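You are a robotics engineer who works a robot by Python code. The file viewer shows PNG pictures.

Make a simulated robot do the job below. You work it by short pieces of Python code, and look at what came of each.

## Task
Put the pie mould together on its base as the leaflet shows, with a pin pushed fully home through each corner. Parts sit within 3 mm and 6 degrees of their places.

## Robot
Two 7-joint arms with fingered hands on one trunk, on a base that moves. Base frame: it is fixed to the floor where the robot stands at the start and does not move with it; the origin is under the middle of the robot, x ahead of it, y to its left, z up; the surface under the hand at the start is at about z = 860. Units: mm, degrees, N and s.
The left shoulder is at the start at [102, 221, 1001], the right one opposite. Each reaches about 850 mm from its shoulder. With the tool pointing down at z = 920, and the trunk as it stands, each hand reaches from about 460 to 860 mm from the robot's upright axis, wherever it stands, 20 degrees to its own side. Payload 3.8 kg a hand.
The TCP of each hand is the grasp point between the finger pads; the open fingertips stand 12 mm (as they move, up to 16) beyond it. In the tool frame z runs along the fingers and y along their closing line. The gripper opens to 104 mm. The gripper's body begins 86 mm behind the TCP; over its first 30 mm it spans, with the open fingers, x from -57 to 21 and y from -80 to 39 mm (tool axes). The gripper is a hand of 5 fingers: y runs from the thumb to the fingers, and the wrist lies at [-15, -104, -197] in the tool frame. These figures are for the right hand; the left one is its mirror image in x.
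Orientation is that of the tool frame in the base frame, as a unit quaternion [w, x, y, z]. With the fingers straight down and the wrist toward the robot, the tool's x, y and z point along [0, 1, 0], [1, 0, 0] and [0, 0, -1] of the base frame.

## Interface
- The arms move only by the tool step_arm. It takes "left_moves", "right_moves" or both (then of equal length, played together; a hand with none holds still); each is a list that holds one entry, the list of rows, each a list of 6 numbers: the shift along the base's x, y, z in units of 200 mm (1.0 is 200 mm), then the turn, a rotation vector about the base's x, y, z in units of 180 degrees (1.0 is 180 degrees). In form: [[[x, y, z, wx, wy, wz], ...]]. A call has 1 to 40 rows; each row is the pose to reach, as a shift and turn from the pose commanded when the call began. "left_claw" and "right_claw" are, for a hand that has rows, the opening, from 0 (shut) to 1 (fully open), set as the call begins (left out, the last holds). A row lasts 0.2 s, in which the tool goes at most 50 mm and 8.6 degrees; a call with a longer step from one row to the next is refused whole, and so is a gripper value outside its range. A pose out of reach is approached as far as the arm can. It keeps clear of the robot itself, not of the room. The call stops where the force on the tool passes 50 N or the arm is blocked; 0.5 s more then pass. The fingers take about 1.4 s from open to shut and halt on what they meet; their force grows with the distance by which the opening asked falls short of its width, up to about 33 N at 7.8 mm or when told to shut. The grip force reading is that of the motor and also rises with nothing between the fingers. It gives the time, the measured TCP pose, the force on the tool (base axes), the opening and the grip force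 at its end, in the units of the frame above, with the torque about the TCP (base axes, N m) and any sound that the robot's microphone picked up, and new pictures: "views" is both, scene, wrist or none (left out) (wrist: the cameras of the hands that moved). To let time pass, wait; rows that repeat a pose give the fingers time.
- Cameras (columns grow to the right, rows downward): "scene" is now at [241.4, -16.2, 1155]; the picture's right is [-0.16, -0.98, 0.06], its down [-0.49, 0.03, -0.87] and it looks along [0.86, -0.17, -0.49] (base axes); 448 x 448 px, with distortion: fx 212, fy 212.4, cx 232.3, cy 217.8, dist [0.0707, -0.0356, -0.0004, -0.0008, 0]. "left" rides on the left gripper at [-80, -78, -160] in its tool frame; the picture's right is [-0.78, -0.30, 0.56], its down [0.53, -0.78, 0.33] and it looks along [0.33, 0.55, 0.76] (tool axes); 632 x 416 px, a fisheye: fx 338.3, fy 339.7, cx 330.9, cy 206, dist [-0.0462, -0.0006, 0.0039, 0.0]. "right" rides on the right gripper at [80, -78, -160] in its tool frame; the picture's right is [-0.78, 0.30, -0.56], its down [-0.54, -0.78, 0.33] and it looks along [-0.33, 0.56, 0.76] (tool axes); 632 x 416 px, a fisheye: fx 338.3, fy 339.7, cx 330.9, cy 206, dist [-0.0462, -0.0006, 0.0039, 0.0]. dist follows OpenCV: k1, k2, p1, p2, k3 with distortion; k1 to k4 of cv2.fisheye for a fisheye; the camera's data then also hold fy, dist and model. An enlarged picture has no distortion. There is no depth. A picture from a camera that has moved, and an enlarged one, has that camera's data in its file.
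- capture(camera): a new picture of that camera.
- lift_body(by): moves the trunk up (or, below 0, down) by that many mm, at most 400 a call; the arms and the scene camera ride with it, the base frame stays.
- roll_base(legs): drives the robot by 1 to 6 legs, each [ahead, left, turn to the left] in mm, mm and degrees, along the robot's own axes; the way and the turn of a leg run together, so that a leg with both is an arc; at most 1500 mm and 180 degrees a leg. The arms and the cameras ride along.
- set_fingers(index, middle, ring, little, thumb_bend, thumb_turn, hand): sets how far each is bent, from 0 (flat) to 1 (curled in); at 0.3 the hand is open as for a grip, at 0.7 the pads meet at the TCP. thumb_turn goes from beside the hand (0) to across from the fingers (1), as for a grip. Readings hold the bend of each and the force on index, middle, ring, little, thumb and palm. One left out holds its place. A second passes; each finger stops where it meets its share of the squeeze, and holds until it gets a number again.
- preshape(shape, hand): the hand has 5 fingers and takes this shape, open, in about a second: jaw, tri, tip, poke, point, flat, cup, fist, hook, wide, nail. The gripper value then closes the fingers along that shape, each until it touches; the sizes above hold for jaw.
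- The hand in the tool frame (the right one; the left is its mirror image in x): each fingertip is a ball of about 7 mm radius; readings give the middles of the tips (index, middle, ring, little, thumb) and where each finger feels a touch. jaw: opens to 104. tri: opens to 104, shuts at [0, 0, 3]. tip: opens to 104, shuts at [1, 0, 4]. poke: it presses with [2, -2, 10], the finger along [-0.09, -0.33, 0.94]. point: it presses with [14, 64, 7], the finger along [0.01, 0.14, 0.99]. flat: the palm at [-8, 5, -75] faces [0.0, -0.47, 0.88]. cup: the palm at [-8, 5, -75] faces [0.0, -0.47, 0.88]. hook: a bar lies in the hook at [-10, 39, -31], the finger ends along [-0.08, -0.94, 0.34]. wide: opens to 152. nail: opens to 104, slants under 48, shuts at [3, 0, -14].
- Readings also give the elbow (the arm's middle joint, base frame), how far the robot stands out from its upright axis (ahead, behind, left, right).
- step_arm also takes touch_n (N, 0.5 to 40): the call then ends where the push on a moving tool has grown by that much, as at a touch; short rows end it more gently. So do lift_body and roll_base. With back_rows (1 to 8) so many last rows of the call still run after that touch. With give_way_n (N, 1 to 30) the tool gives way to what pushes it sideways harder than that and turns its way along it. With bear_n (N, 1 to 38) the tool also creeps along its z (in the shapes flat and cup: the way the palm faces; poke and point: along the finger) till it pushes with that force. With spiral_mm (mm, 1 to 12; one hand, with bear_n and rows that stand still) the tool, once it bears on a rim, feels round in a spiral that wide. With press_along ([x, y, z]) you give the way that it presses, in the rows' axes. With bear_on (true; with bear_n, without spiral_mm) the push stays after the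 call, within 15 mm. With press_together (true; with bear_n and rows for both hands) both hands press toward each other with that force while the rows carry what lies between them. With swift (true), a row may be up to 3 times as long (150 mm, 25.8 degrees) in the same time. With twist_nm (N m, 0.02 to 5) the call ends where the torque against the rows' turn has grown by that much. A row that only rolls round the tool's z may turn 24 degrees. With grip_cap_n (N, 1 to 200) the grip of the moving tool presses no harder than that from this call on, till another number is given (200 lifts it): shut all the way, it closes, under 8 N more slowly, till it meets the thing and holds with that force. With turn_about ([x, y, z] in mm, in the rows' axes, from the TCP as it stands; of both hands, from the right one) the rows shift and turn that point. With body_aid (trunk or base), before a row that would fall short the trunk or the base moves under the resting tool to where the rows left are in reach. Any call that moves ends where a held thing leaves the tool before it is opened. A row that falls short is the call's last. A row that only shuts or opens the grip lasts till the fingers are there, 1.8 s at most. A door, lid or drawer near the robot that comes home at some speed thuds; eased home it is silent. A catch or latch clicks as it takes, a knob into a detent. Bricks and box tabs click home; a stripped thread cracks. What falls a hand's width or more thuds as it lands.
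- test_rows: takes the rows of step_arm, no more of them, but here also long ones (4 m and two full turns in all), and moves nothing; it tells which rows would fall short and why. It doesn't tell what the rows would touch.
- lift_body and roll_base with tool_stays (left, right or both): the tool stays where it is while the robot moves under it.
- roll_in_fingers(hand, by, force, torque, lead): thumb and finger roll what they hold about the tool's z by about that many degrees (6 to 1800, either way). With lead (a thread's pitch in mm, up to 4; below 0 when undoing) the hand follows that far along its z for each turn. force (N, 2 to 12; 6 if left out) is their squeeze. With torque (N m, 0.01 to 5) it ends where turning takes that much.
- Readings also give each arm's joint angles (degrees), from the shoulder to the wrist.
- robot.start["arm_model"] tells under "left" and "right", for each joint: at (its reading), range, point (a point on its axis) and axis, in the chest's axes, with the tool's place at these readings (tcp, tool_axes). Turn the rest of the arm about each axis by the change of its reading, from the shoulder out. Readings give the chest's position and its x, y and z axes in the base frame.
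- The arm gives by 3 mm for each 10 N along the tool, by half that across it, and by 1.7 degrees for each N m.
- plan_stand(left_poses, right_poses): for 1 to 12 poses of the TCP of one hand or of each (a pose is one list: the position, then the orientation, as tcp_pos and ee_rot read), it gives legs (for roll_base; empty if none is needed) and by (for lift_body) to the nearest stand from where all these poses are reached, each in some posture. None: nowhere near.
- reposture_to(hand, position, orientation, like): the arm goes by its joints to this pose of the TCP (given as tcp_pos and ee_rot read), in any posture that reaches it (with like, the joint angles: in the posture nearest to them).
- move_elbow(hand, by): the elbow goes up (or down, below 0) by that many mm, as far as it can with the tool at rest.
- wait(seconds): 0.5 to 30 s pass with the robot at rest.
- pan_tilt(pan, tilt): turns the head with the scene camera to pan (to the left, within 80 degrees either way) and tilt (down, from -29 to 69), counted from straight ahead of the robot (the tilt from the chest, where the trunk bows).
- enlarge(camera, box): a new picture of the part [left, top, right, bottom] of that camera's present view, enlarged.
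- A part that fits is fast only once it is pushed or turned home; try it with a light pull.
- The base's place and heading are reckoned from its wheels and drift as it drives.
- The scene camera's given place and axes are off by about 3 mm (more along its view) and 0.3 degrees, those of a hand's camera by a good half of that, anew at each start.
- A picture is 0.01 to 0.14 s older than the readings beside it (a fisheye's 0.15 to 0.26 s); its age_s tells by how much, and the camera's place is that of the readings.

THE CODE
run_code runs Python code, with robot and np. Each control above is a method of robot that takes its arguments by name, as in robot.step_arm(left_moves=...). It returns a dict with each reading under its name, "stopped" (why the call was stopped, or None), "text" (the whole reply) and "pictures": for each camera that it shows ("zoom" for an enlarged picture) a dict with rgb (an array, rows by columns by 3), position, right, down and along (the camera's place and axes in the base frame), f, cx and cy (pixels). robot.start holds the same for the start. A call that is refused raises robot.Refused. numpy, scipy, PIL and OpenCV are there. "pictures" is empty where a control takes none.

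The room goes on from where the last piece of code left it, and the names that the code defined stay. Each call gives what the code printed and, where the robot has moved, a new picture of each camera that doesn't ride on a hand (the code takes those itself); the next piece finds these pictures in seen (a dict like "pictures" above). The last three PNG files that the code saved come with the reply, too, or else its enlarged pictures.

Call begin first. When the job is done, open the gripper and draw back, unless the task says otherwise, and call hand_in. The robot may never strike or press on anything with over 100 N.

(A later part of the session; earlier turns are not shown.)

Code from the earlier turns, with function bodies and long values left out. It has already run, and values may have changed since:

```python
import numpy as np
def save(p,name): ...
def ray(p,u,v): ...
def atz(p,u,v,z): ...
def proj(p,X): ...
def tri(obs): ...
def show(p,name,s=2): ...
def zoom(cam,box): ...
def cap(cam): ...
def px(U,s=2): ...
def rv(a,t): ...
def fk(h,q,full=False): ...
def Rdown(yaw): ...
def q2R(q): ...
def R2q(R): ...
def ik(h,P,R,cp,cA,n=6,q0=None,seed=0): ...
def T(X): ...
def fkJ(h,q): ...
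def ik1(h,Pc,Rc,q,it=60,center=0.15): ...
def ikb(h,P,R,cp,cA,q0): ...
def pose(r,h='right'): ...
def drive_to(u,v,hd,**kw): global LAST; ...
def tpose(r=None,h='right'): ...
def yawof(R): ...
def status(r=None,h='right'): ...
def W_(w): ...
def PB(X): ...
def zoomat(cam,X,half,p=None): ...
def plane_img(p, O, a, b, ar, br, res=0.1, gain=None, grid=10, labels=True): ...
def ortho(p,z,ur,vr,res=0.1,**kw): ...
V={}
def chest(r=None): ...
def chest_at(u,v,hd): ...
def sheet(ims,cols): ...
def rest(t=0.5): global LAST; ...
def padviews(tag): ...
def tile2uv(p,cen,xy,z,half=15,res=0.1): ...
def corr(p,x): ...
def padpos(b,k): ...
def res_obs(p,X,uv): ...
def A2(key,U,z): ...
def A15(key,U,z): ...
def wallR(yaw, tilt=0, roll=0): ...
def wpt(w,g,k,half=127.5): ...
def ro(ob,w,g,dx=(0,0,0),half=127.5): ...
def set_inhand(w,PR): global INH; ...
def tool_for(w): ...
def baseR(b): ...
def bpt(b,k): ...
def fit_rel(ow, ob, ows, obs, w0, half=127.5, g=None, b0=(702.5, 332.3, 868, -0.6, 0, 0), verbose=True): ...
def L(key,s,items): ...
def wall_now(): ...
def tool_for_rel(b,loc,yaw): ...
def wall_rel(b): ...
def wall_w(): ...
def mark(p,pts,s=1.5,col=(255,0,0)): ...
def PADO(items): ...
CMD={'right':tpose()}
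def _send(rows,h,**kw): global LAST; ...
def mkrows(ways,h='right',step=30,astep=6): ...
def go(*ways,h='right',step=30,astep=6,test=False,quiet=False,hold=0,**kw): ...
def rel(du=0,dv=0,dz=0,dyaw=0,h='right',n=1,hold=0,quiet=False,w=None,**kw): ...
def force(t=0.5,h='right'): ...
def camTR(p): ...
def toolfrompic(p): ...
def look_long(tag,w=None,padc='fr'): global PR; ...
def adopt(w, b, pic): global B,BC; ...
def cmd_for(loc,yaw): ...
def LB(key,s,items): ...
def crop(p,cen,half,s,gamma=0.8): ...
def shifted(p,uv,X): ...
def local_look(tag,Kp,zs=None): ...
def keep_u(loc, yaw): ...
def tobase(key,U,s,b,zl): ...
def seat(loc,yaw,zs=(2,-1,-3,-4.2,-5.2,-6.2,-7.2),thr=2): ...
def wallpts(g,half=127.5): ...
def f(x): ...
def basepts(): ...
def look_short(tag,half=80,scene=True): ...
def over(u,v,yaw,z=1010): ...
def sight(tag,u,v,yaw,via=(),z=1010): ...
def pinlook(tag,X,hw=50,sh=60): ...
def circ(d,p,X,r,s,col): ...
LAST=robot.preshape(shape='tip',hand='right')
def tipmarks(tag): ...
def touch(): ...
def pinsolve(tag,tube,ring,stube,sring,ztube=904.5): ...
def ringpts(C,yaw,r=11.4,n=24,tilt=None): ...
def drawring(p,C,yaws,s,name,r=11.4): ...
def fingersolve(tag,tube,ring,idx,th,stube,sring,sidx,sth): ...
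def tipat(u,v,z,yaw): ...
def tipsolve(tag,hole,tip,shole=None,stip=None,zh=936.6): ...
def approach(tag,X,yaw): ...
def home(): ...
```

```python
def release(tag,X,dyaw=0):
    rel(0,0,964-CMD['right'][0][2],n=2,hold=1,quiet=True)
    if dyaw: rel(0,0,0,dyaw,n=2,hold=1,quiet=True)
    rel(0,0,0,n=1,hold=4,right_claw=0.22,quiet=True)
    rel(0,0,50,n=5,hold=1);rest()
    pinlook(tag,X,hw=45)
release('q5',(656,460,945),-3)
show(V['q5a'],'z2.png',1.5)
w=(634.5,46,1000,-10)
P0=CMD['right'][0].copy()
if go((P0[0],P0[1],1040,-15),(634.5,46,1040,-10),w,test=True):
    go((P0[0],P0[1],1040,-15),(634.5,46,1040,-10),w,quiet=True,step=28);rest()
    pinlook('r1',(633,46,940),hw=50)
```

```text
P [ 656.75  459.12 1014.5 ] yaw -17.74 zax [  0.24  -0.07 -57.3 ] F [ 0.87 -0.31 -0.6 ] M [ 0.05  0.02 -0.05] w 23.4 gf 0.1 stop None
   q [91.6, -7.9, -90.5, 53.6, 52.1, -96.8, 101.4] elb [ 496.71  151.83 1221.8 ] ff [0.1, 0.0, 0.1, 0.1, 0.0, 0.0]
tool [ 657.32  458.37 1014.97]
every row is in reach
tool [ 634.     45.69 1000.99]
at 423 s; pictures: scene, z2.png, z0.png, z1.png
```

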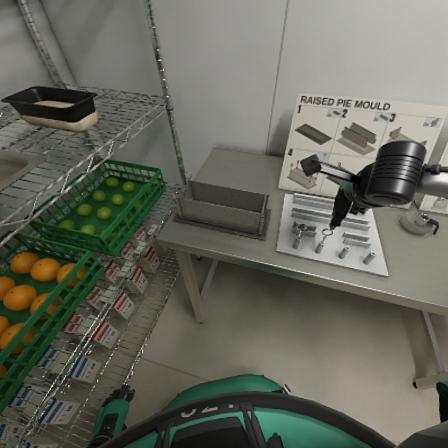

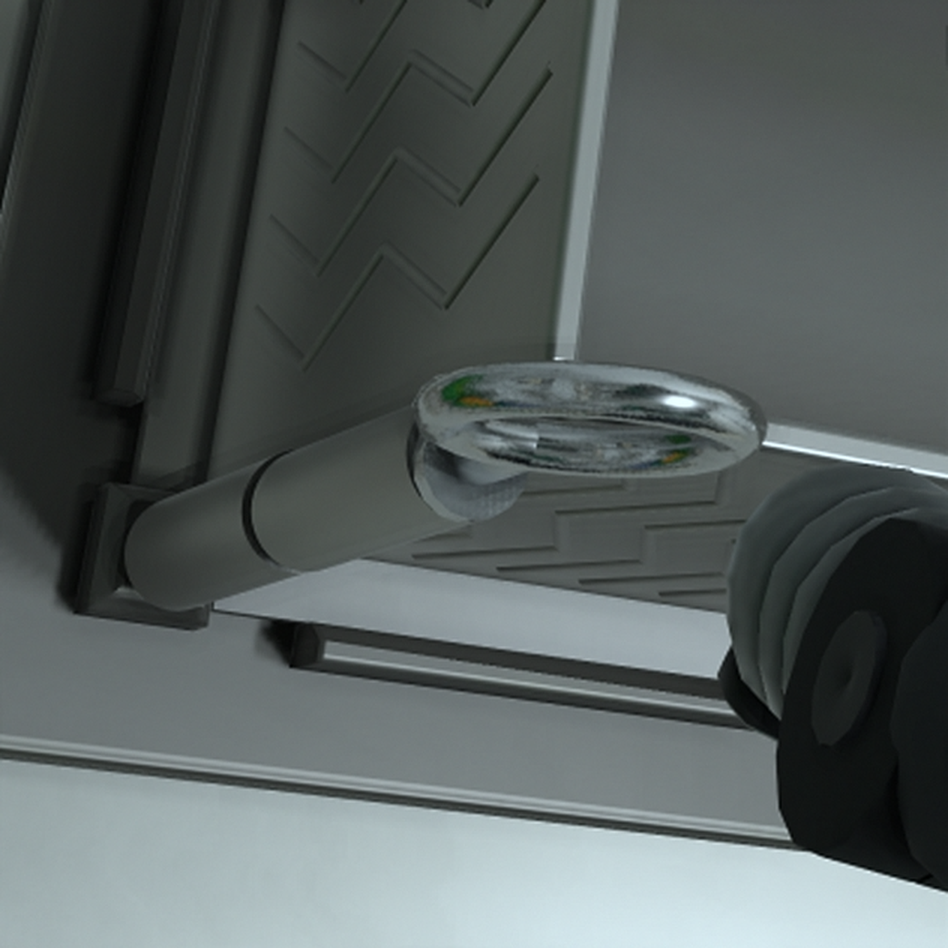

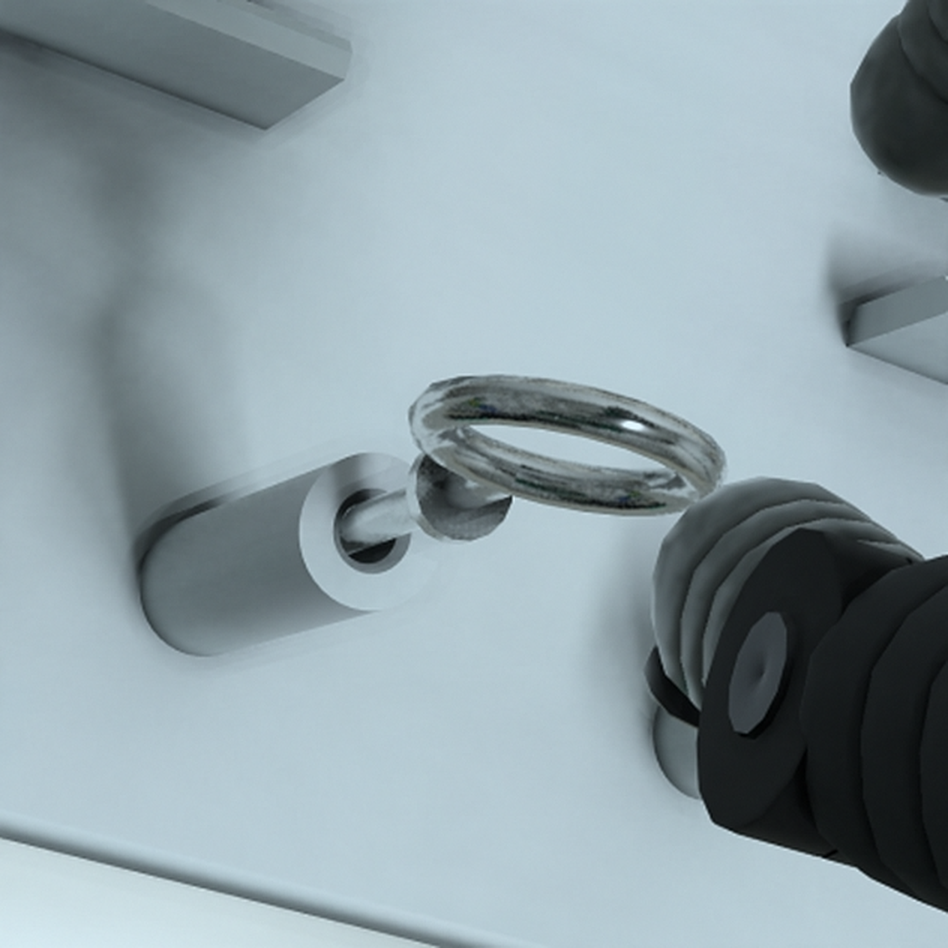

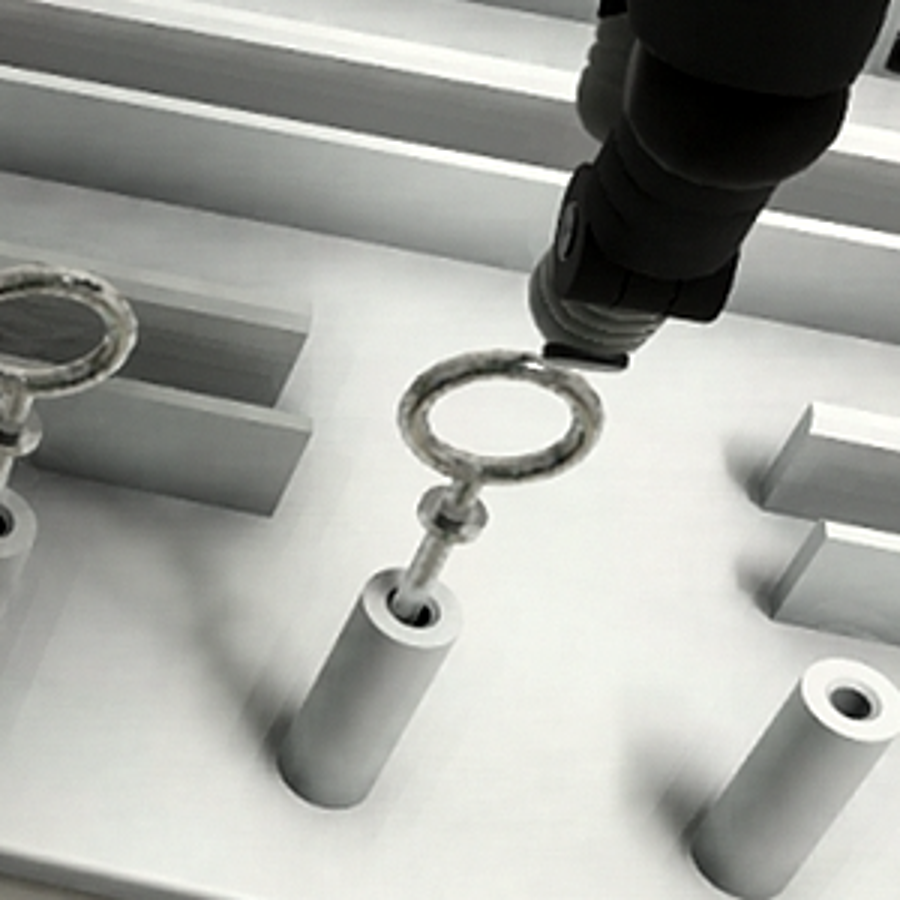

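```python
X2,s=pinsolve('r1',(371,531),(568,445),(413,608),(501,416))
tg=approach('r1',X2,-10);tg[2]=955.2
go((tg[0],tg[1],990,-10),quiet=True)
go((*tg,-10),step=8,hold=1,touch_n=3)
rest()
pinlook('r2',(633,46,945),hw=55)
```

```text
tube [631.13  42.26 904.5 ] ring tri [632.04  43.77 947.28] [0.1, 0.1] ring@947.2 [632.09  43.63 947.2 ] scene@947.2 [632.06  43.85 947.2 ]
cmd-pic [ 0.5   0.31 -0.99]
target [634.19  44.81 956.  ]
P [632.64  45.98 955.1 ] yaw -10.21 zax [  0.23   0.1  -57.3 ] F [-0.63  0.83  0.1 ] M [0.01 0.   0.03] w 23.4 gf 0.0 stop None
   q [82.0, 83.0, -94.3, 137.1, 39.6, -81.9, 95.6] elb [ 435.84 -260.78 1211.3 ] ff [0.0, 0.0, 0.0, 0.1, 0.0, 0.0]
tool [632.74  45.36 955.28]
at 425 s; pictures: scene, z0.png, z1.png
```

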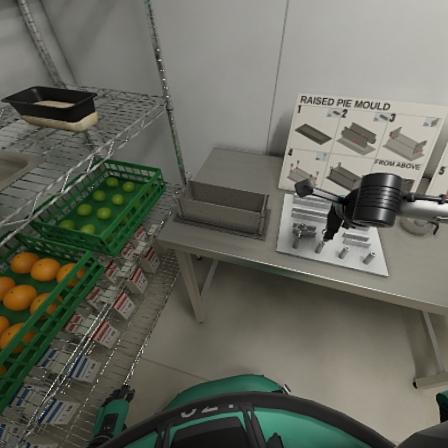

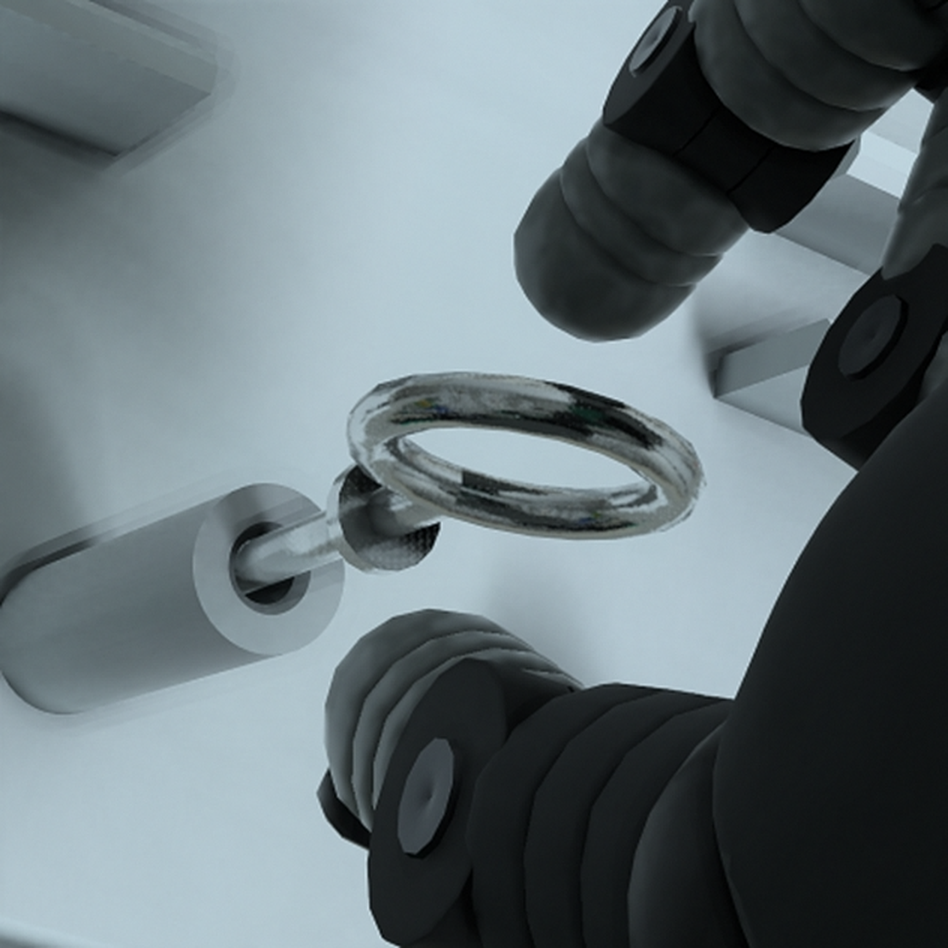

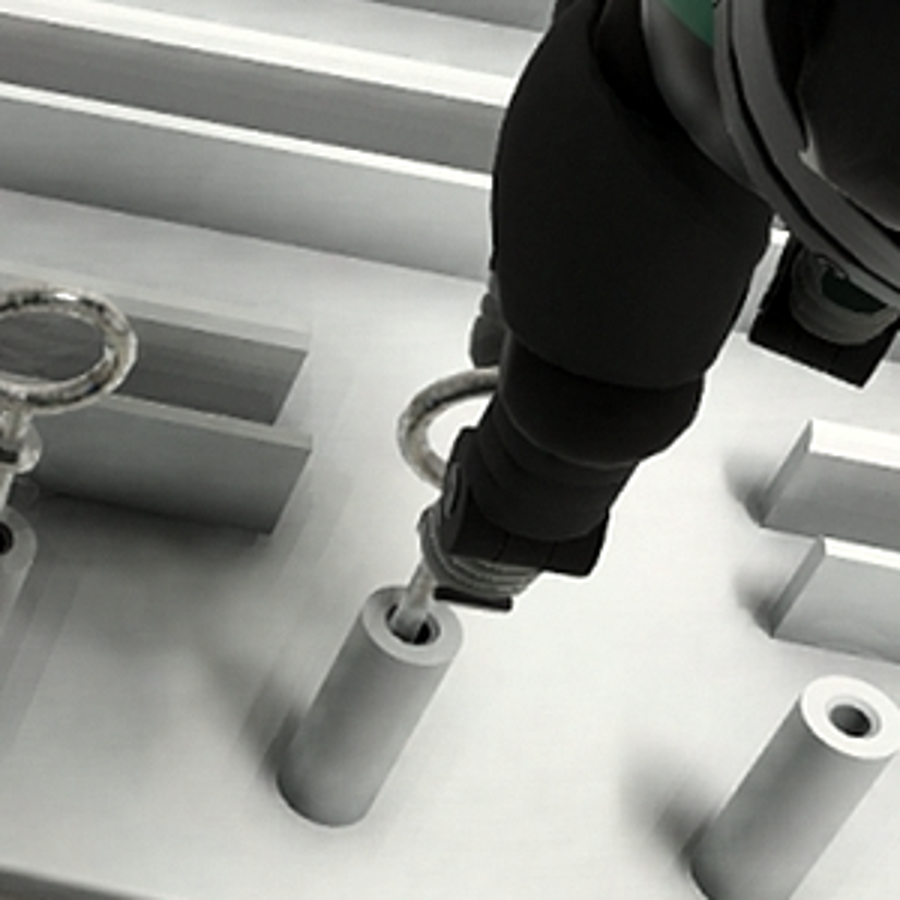

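```python
rel(0.8,-0.3,0,n=1,hold=1,quiet=True)
rel(0,0,0,n=1,hold=7,right_claw=0.0,grip_cap_n=5)
print(touch(),LAST['right_fingertips'])
rel(0,0,25,n=5,hold=1,quiet=True)
force()
pinlook('r3',(633,46,945),hw=60)
```

```text
P [634.15  44.84 954.4 ] yaw -10.21 zax [  0.15   0.18 -57.3 ] F [-0.65 -0.25  0.5 ] M [-0.01 -0.01  0.  ] w 0.1 gf 5.0 stop None
   q [82.0, 83.0, -94.3, 137.0, 39.7, -81.7, 95.4] elb [ 435.84 -260.78 1211.3 ] ff [0.1, 0.1, 0.1, 0.0, 0.2, 0.1]
[] [[2.2, 2.6, 4.7], [-8.7, -0.7, -56.3], [-25.4, -4.3, -64.0], [-36.6, -6.0, -68.6], [0.0, -6.6, 3.5]]
   mean F [ 0.04 -0.17 -0.34] M [-0.01 -0.04  0.01] z 978.9 []
tool [634.44  44.86 981.54]
at 430 s; pictures: scene, z0.png, z1.png
```

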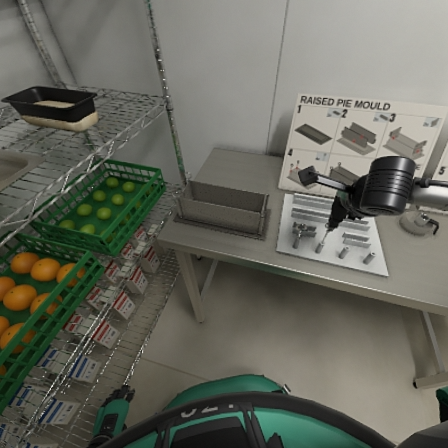

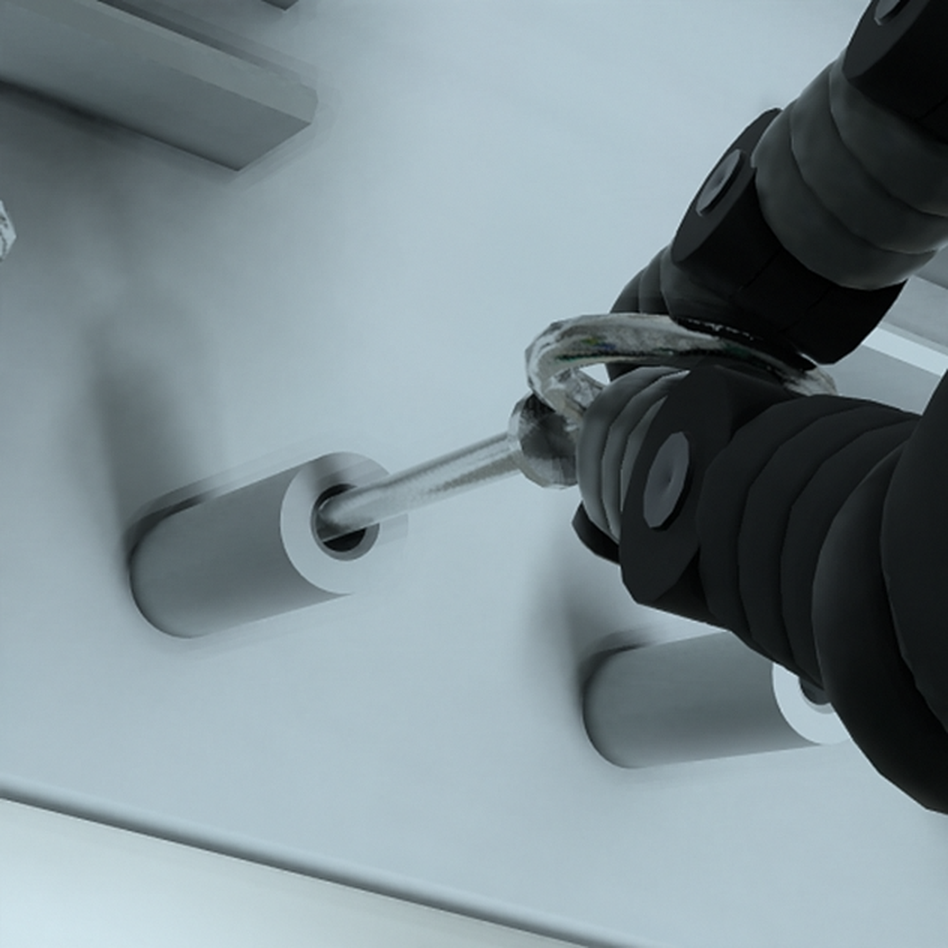

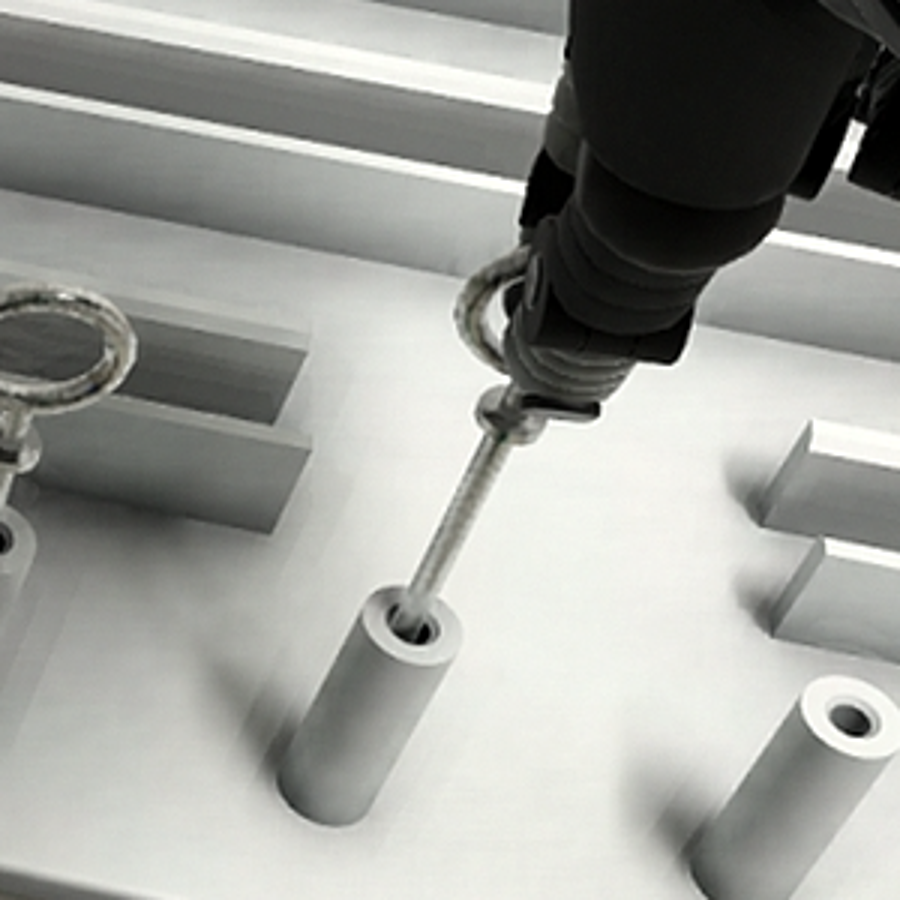

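```python
TIP=np.array([-0.2,-1.2,89.8])
def carry(c,yaw,tag):
    P0=CMD['right'][0].copy();y0=np.degrees(np.arctan2(CMD['right'][1][1,1],CMD['right'][1][0,1]))
    w=tipat(*c,985,yaw)
    if go((P0[0],P0[1],1076,y0),w,tipat(*c,868,yaw),test=True,step=30):
        go((P0[0],P0[1],1010,y0),step=5,quiet=True)
        go((P0[0],P0[1],1076,y0),step=14,quiet=True)
        go(w,step=16,hold=2,quiet=True)
        go(tipat(*c,955,yaw),step=7,hold=1)
        rest(1.5)
        pinlook(tag,(*c,948),hw=45)
carry((748.5,205.0),-14,'s1')
```

```text
every row is in reach
P [ 750.08  205.01 1043.2 ] yaw -14.10 zax [  0.4   0.1 -57.3] F [0.19 0.07 1.4 ] M [-0.04 -0.05  0.01] w 0.1 gf 5.0 stop None
   q [89.9, 43.6, -83.7, 98.2, 50.5, -94.8, 89.4] elb [ 545.09  -92.55 1219.7 ] ff [0.1, 0.1, 0.0, 0.0, 0.0, 0.1]
tool [ 749.36  205.43 1045.85]
at 439 s; pictures: scene, z0.png, z1.png
```

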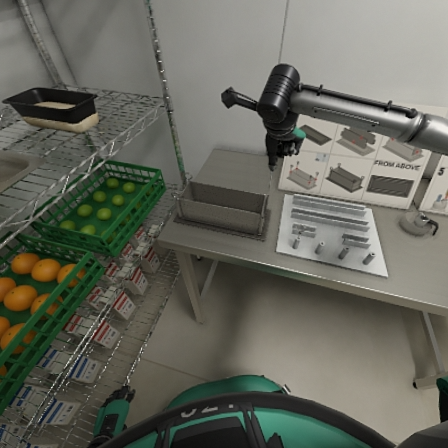

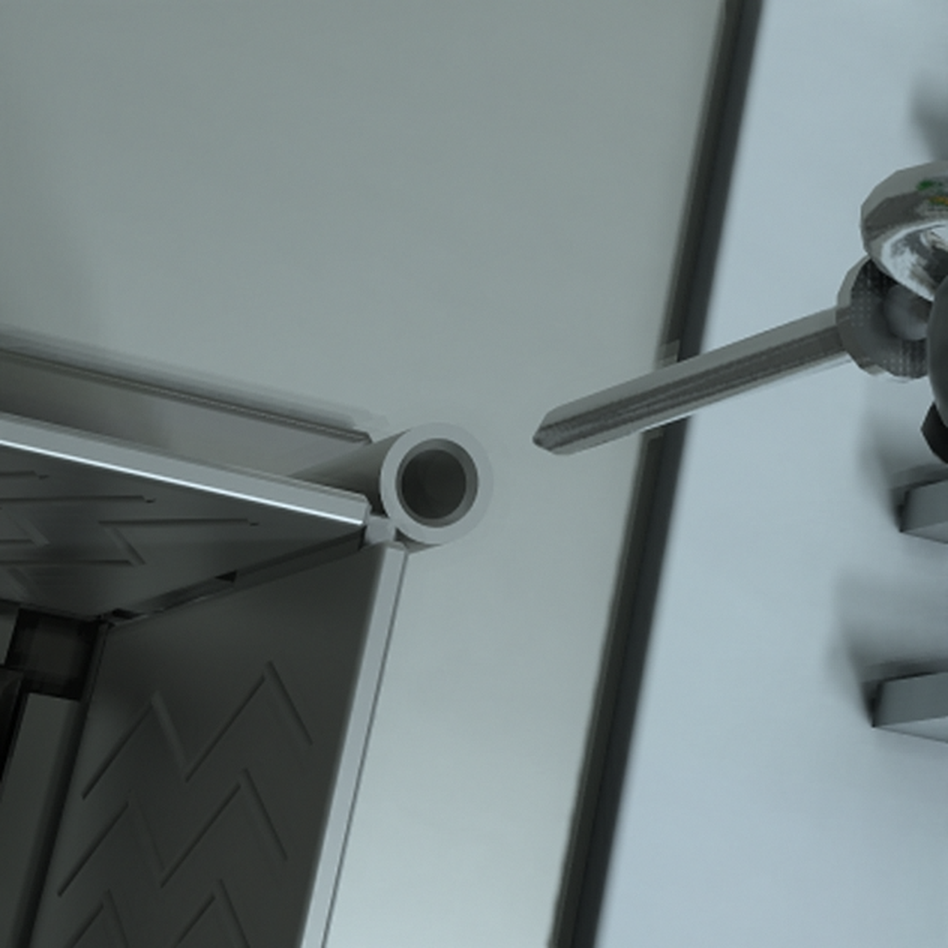

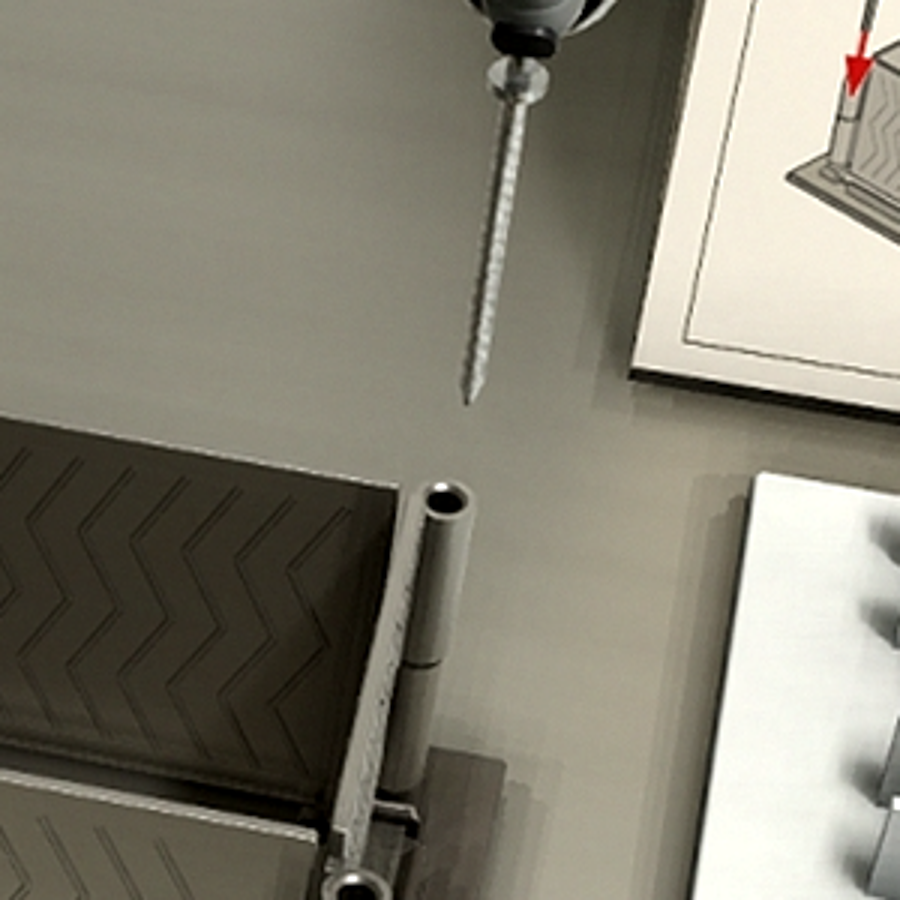

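```python
tipsolve('s1',(437,482),(533,438),(446,498),(467,405))
```

```text
hole [745.9  206.35 936.6 ] | tip(mono) rel [ 1.3  -0.51 19.45] tool [-0.01 -2.57 89.79] | model rel [ 2.58 -1.04 19.45]
tip(stereo) rel [ 1.4  -0.7  18.97] [0.0, 0.0] tool [-0.16 -2.42 90.28]
at 439 s; pictures: none, as the robot has not moved
```

```python
rel(-1.4,0.7,0,n=1,hold=2,quiet=True)
rel(0,0,-15.5,n=4,hold=1)
rest(1.0)
pinlook('s2',(746,206,940),hw=35)
```

```text
P [ 748.08  205.21 1031.  ] yaw -14.15 zax [  0.26  -0.23 -57.3 ] F [-0.13 -0.8  -0.3 ] M [ 0.02  0.02 -0.03] w 0.1 gf 5.0 stop None
   q [88.4, 43.7, -84.2, 98.5, 49.3, -93.8, 90.4] elb [ 548.4  -100.18 1211.4 ] ff [0.1, 0.0, 0.0, 0.0, 0.0, 0.1]
tool [ 748.25  204.56 1031.03]
at 442 s; pictures: scene, z0.png, z1.png
```

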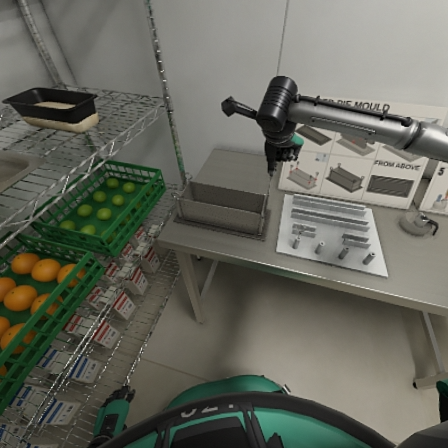

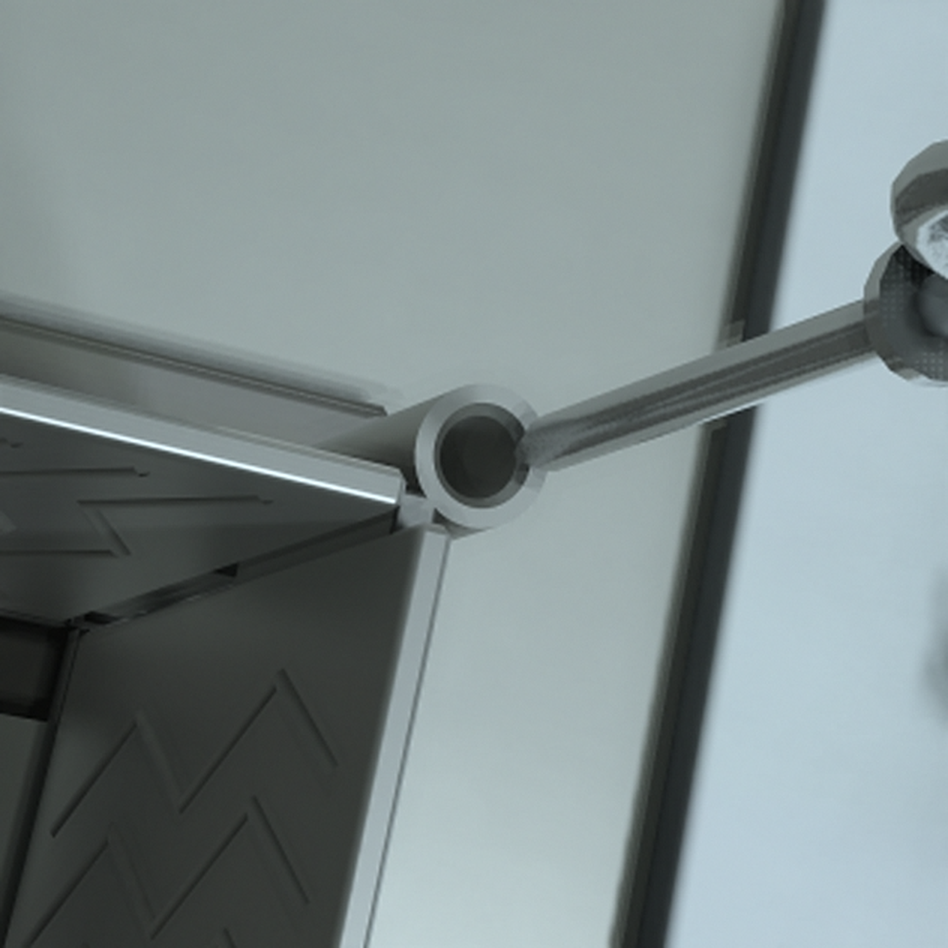

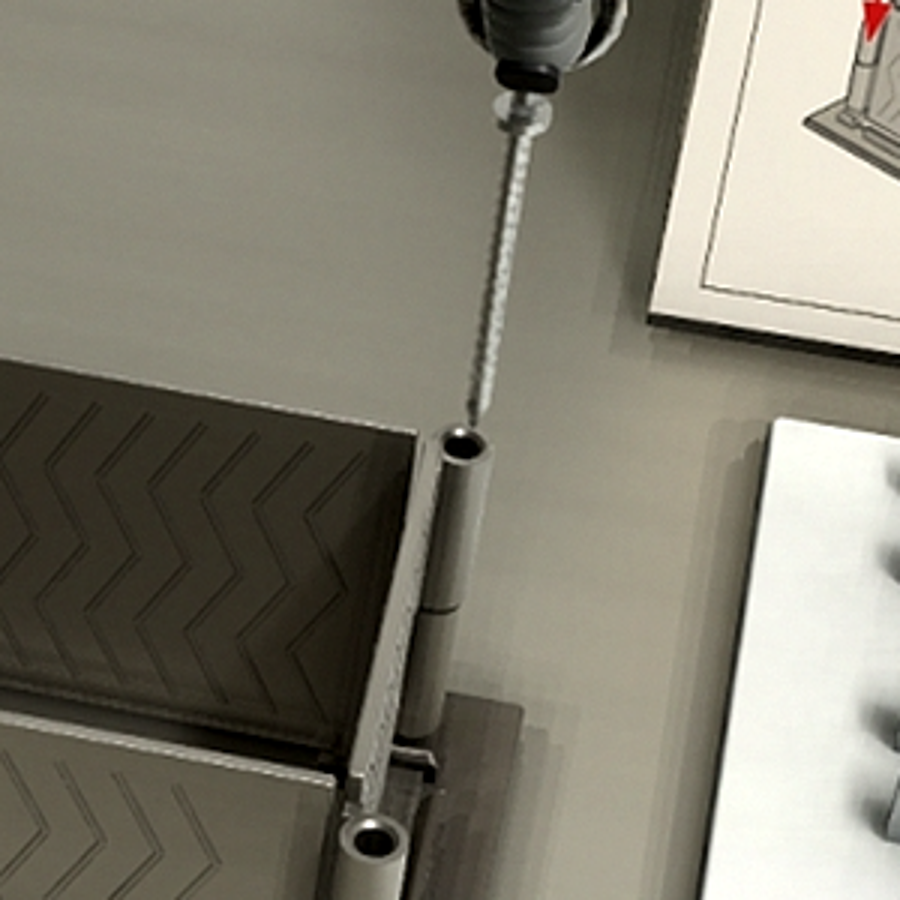

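```python
tipsolve('s2',(481,456),(514,449),(465,444),(474,427))
rel(-0.1,0.8,0,n=1,hold=2,quiet=True)
rel(0,0,-28,n=9,hold=1,touch_n=3)
force()
pinlook('s3',(746,206,945),hw=45)
```

```text
hole [746.36 205.74 936.6 ] | tip(mono) rel [ 0.   -0.65  4.62] tool [ 0.09 -2.52 89.79] | model rel [ 1.21 -1.25  4.62]
tip(stereo) rel [ 0.18 -0.97  3.78] [0.01, 0.01] tool [-0.17 -2.27 90.63]
P [ 748.12  207.36 1001.2 ] yaw -14.15 zax [  0.25  -0.07 -57.3 ] F [0.23 0.52 0.  ] M [0.01 0.03 0.01] w 0.1 gf 4.9 stop None
   q [85.6, 43.4, -85.2, 98.0, 46.9, -91.6, 91.9] elb [ 548.42  -94.29 1200.4 ] ff [0.0, 0.0, 0.0, 0.1, 0.1, 0.1]
   mean F [0.05 0.31 0.08] M [ 0.01 -0.02  0.02] z 1001.5 []
tool [ 748.96  206.26 1002.68]
at 446 s; pictures: scene, z0.png, z1.png
```

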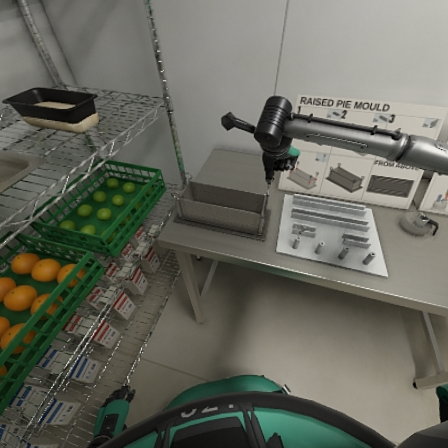

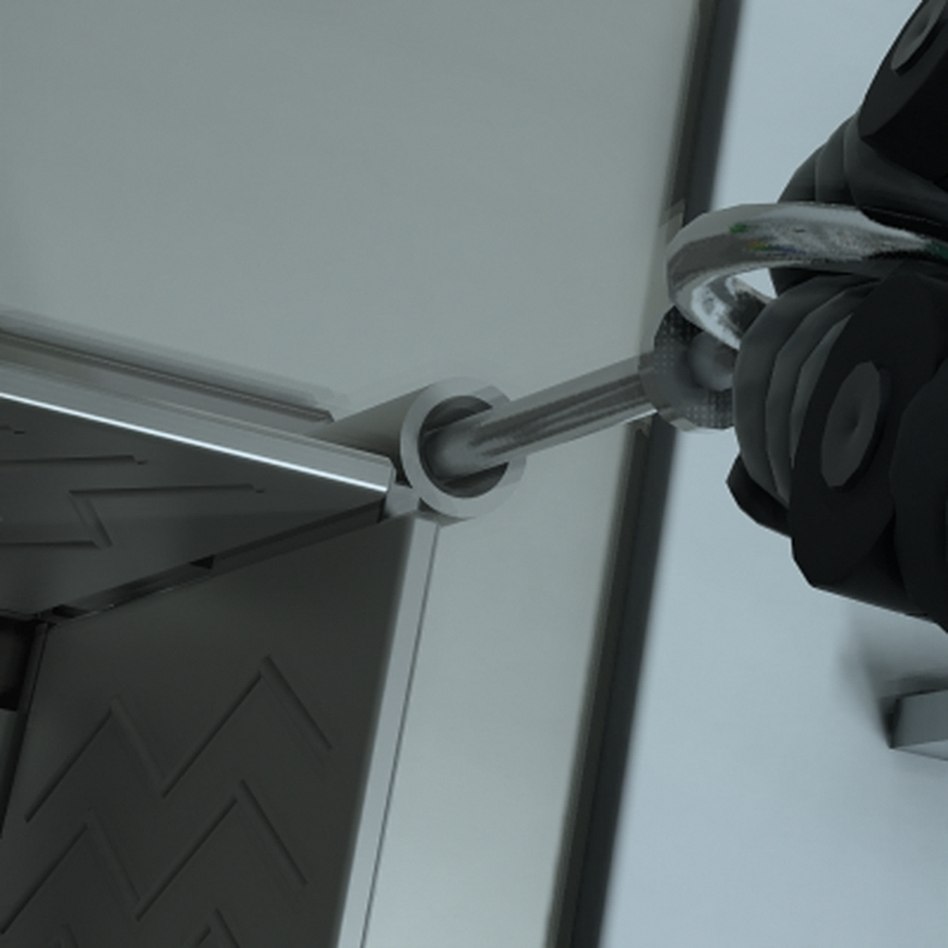

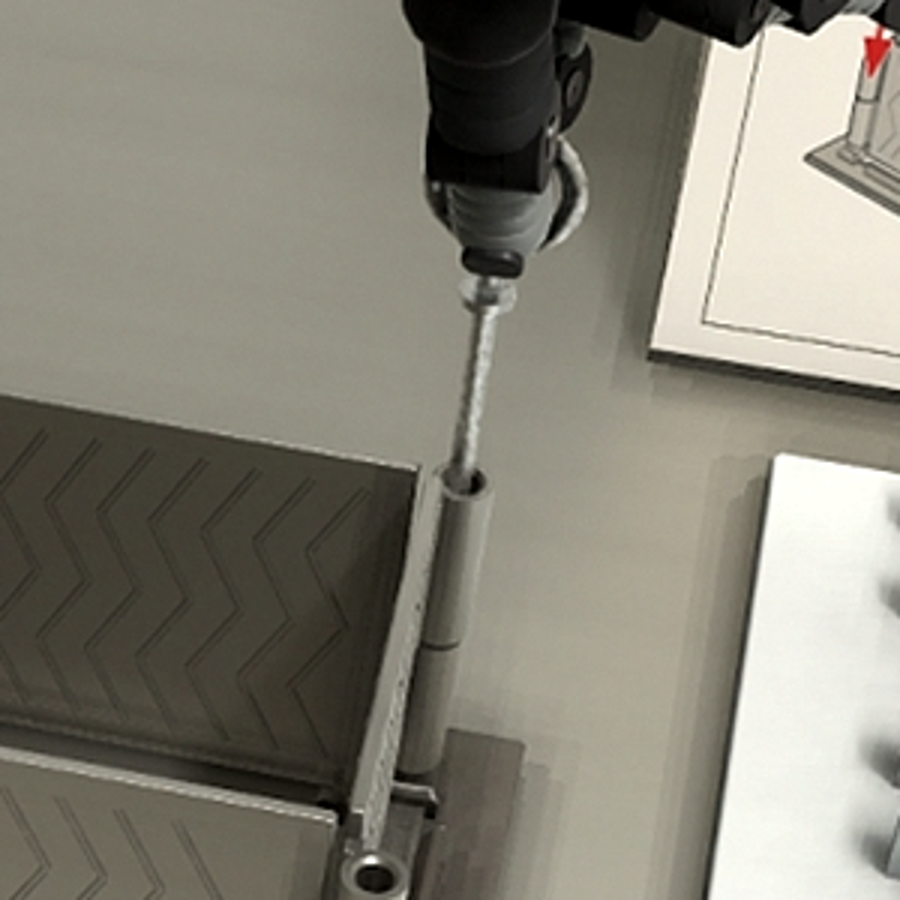

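```python
rel(-0.7,-0.5,0,quiet=True)
home()
pinlook('s4',(746,206,940),hw=45)
```

```text
mean F [0.43 0.18 0.06] M [ 0.03 -0.01 -0.01] z 965.3 []
   mean F [ 0.23 -0.21  0.07] M [-0.01 -0.   -0.01] z 963.7 []
   mean F [0.12 0.12 0.3 ] M [0.02 0.02 0.05] z 962.8 []
   mean F [ 0.58 -0.2   1.03] M [ 0.03 -0.03  0.  ] z 960.5 []
   mean F [ 0.45 -0.03  3.98] M [-0.   -0.02 -0.06] z 960.4 []
[747.51 205.9  959.  ]
tool [748.06 206.71 960.9 ]
at 455 s; pictures: scene, z0.png, z1.png
```

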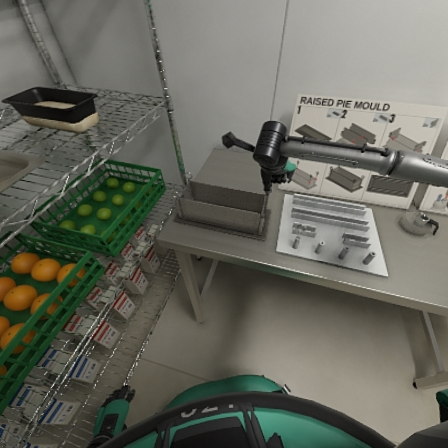

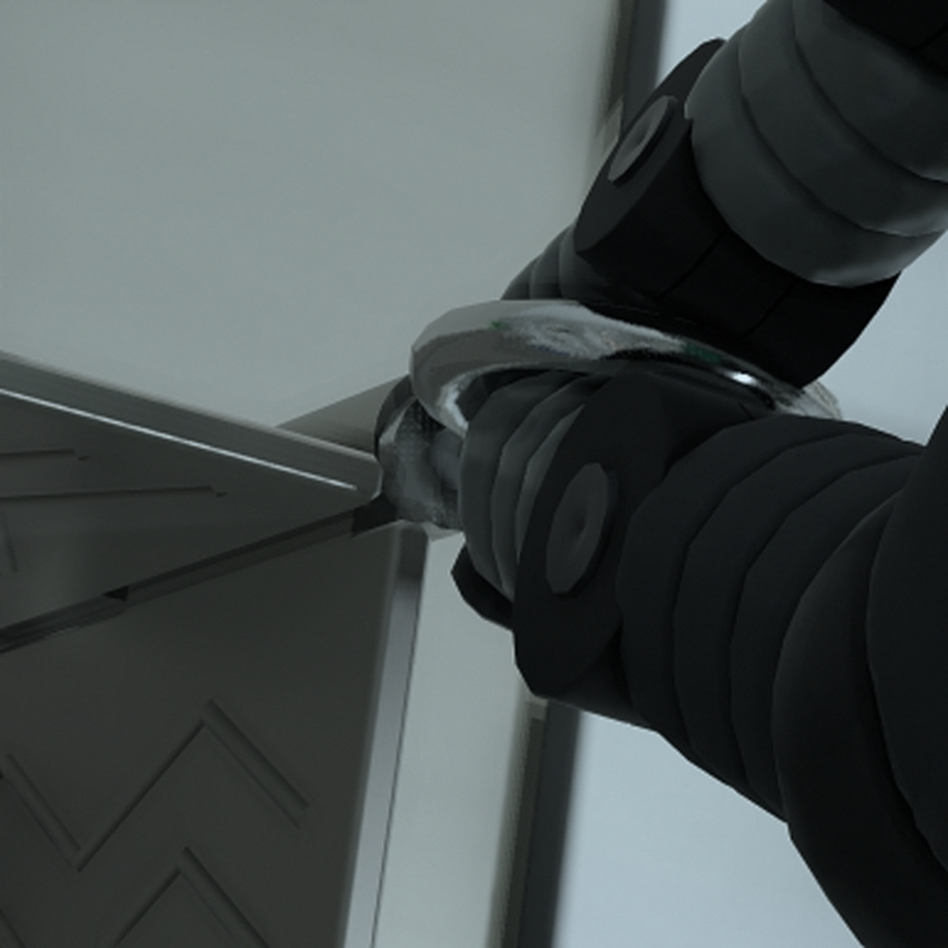

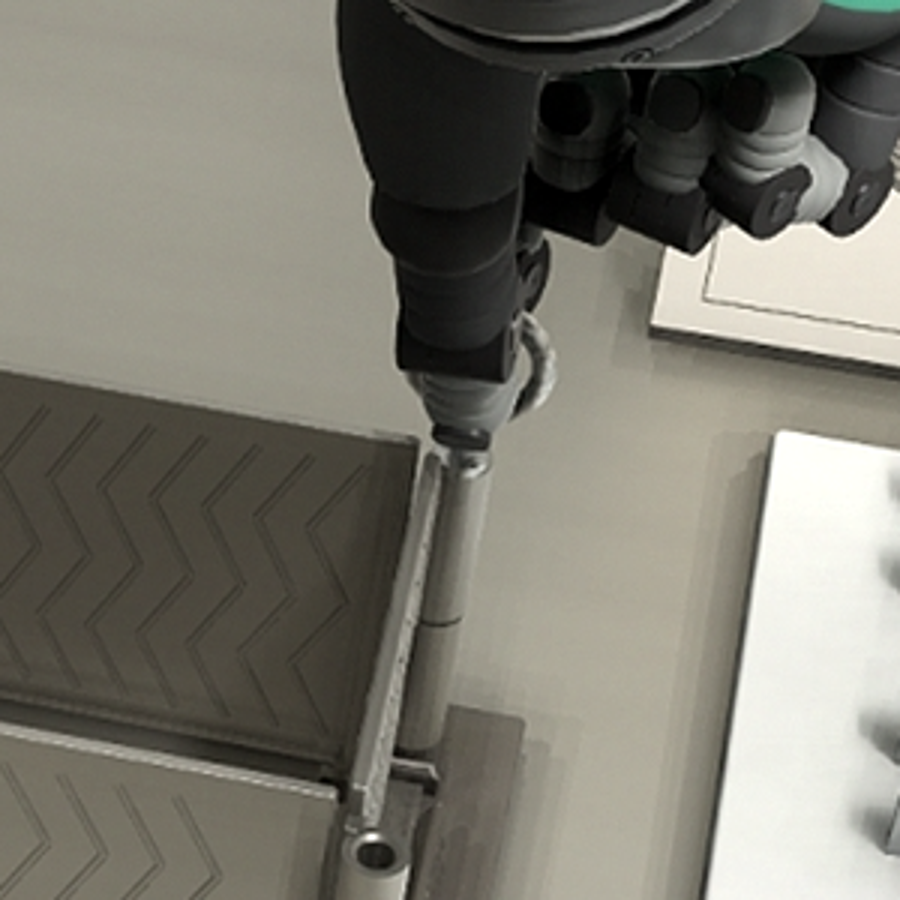

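```python
release('s5',(746,206,945),0)
show(V['s5a'],'z2.png',1.5)
w=(634.5,105,1000,0)
P0=CMD['right'][0].copy()
if go((P0[0],P0[1],1030,-14),(634.5,105,1030,0),w,test=True):
    go((P0[0],P0[1],1030,-14),(634.5,105,1030,0),w,quiet=True,step=22);rest()
    pinlook('t1',(633,105,940),hw=50)
```

```text
P [ 747.87  208.02 1012.3 ] yaw -14.15 zax [  0.25  -0.07 -57.3 ] F [ 0.06  0.13 -0.1 ] M [0.   0.   0.03] w 22.2 gf 0.0 stop None
   q [88.0, 43.6, -86.1, 98.6, 48.7, -92.2, 91.9] elb [ 548.65  -96.02 1208.1 ] ff [0.0, 0.0, 0.0, 0.0, 0.0, 0.0]
tool [ 746.17  207.63 1012.95]
every row is in reach
tool [ 635.28  104.41 1001.03]
at 463 s; pictures: scene, z2.png, z0.png, z1.png
```

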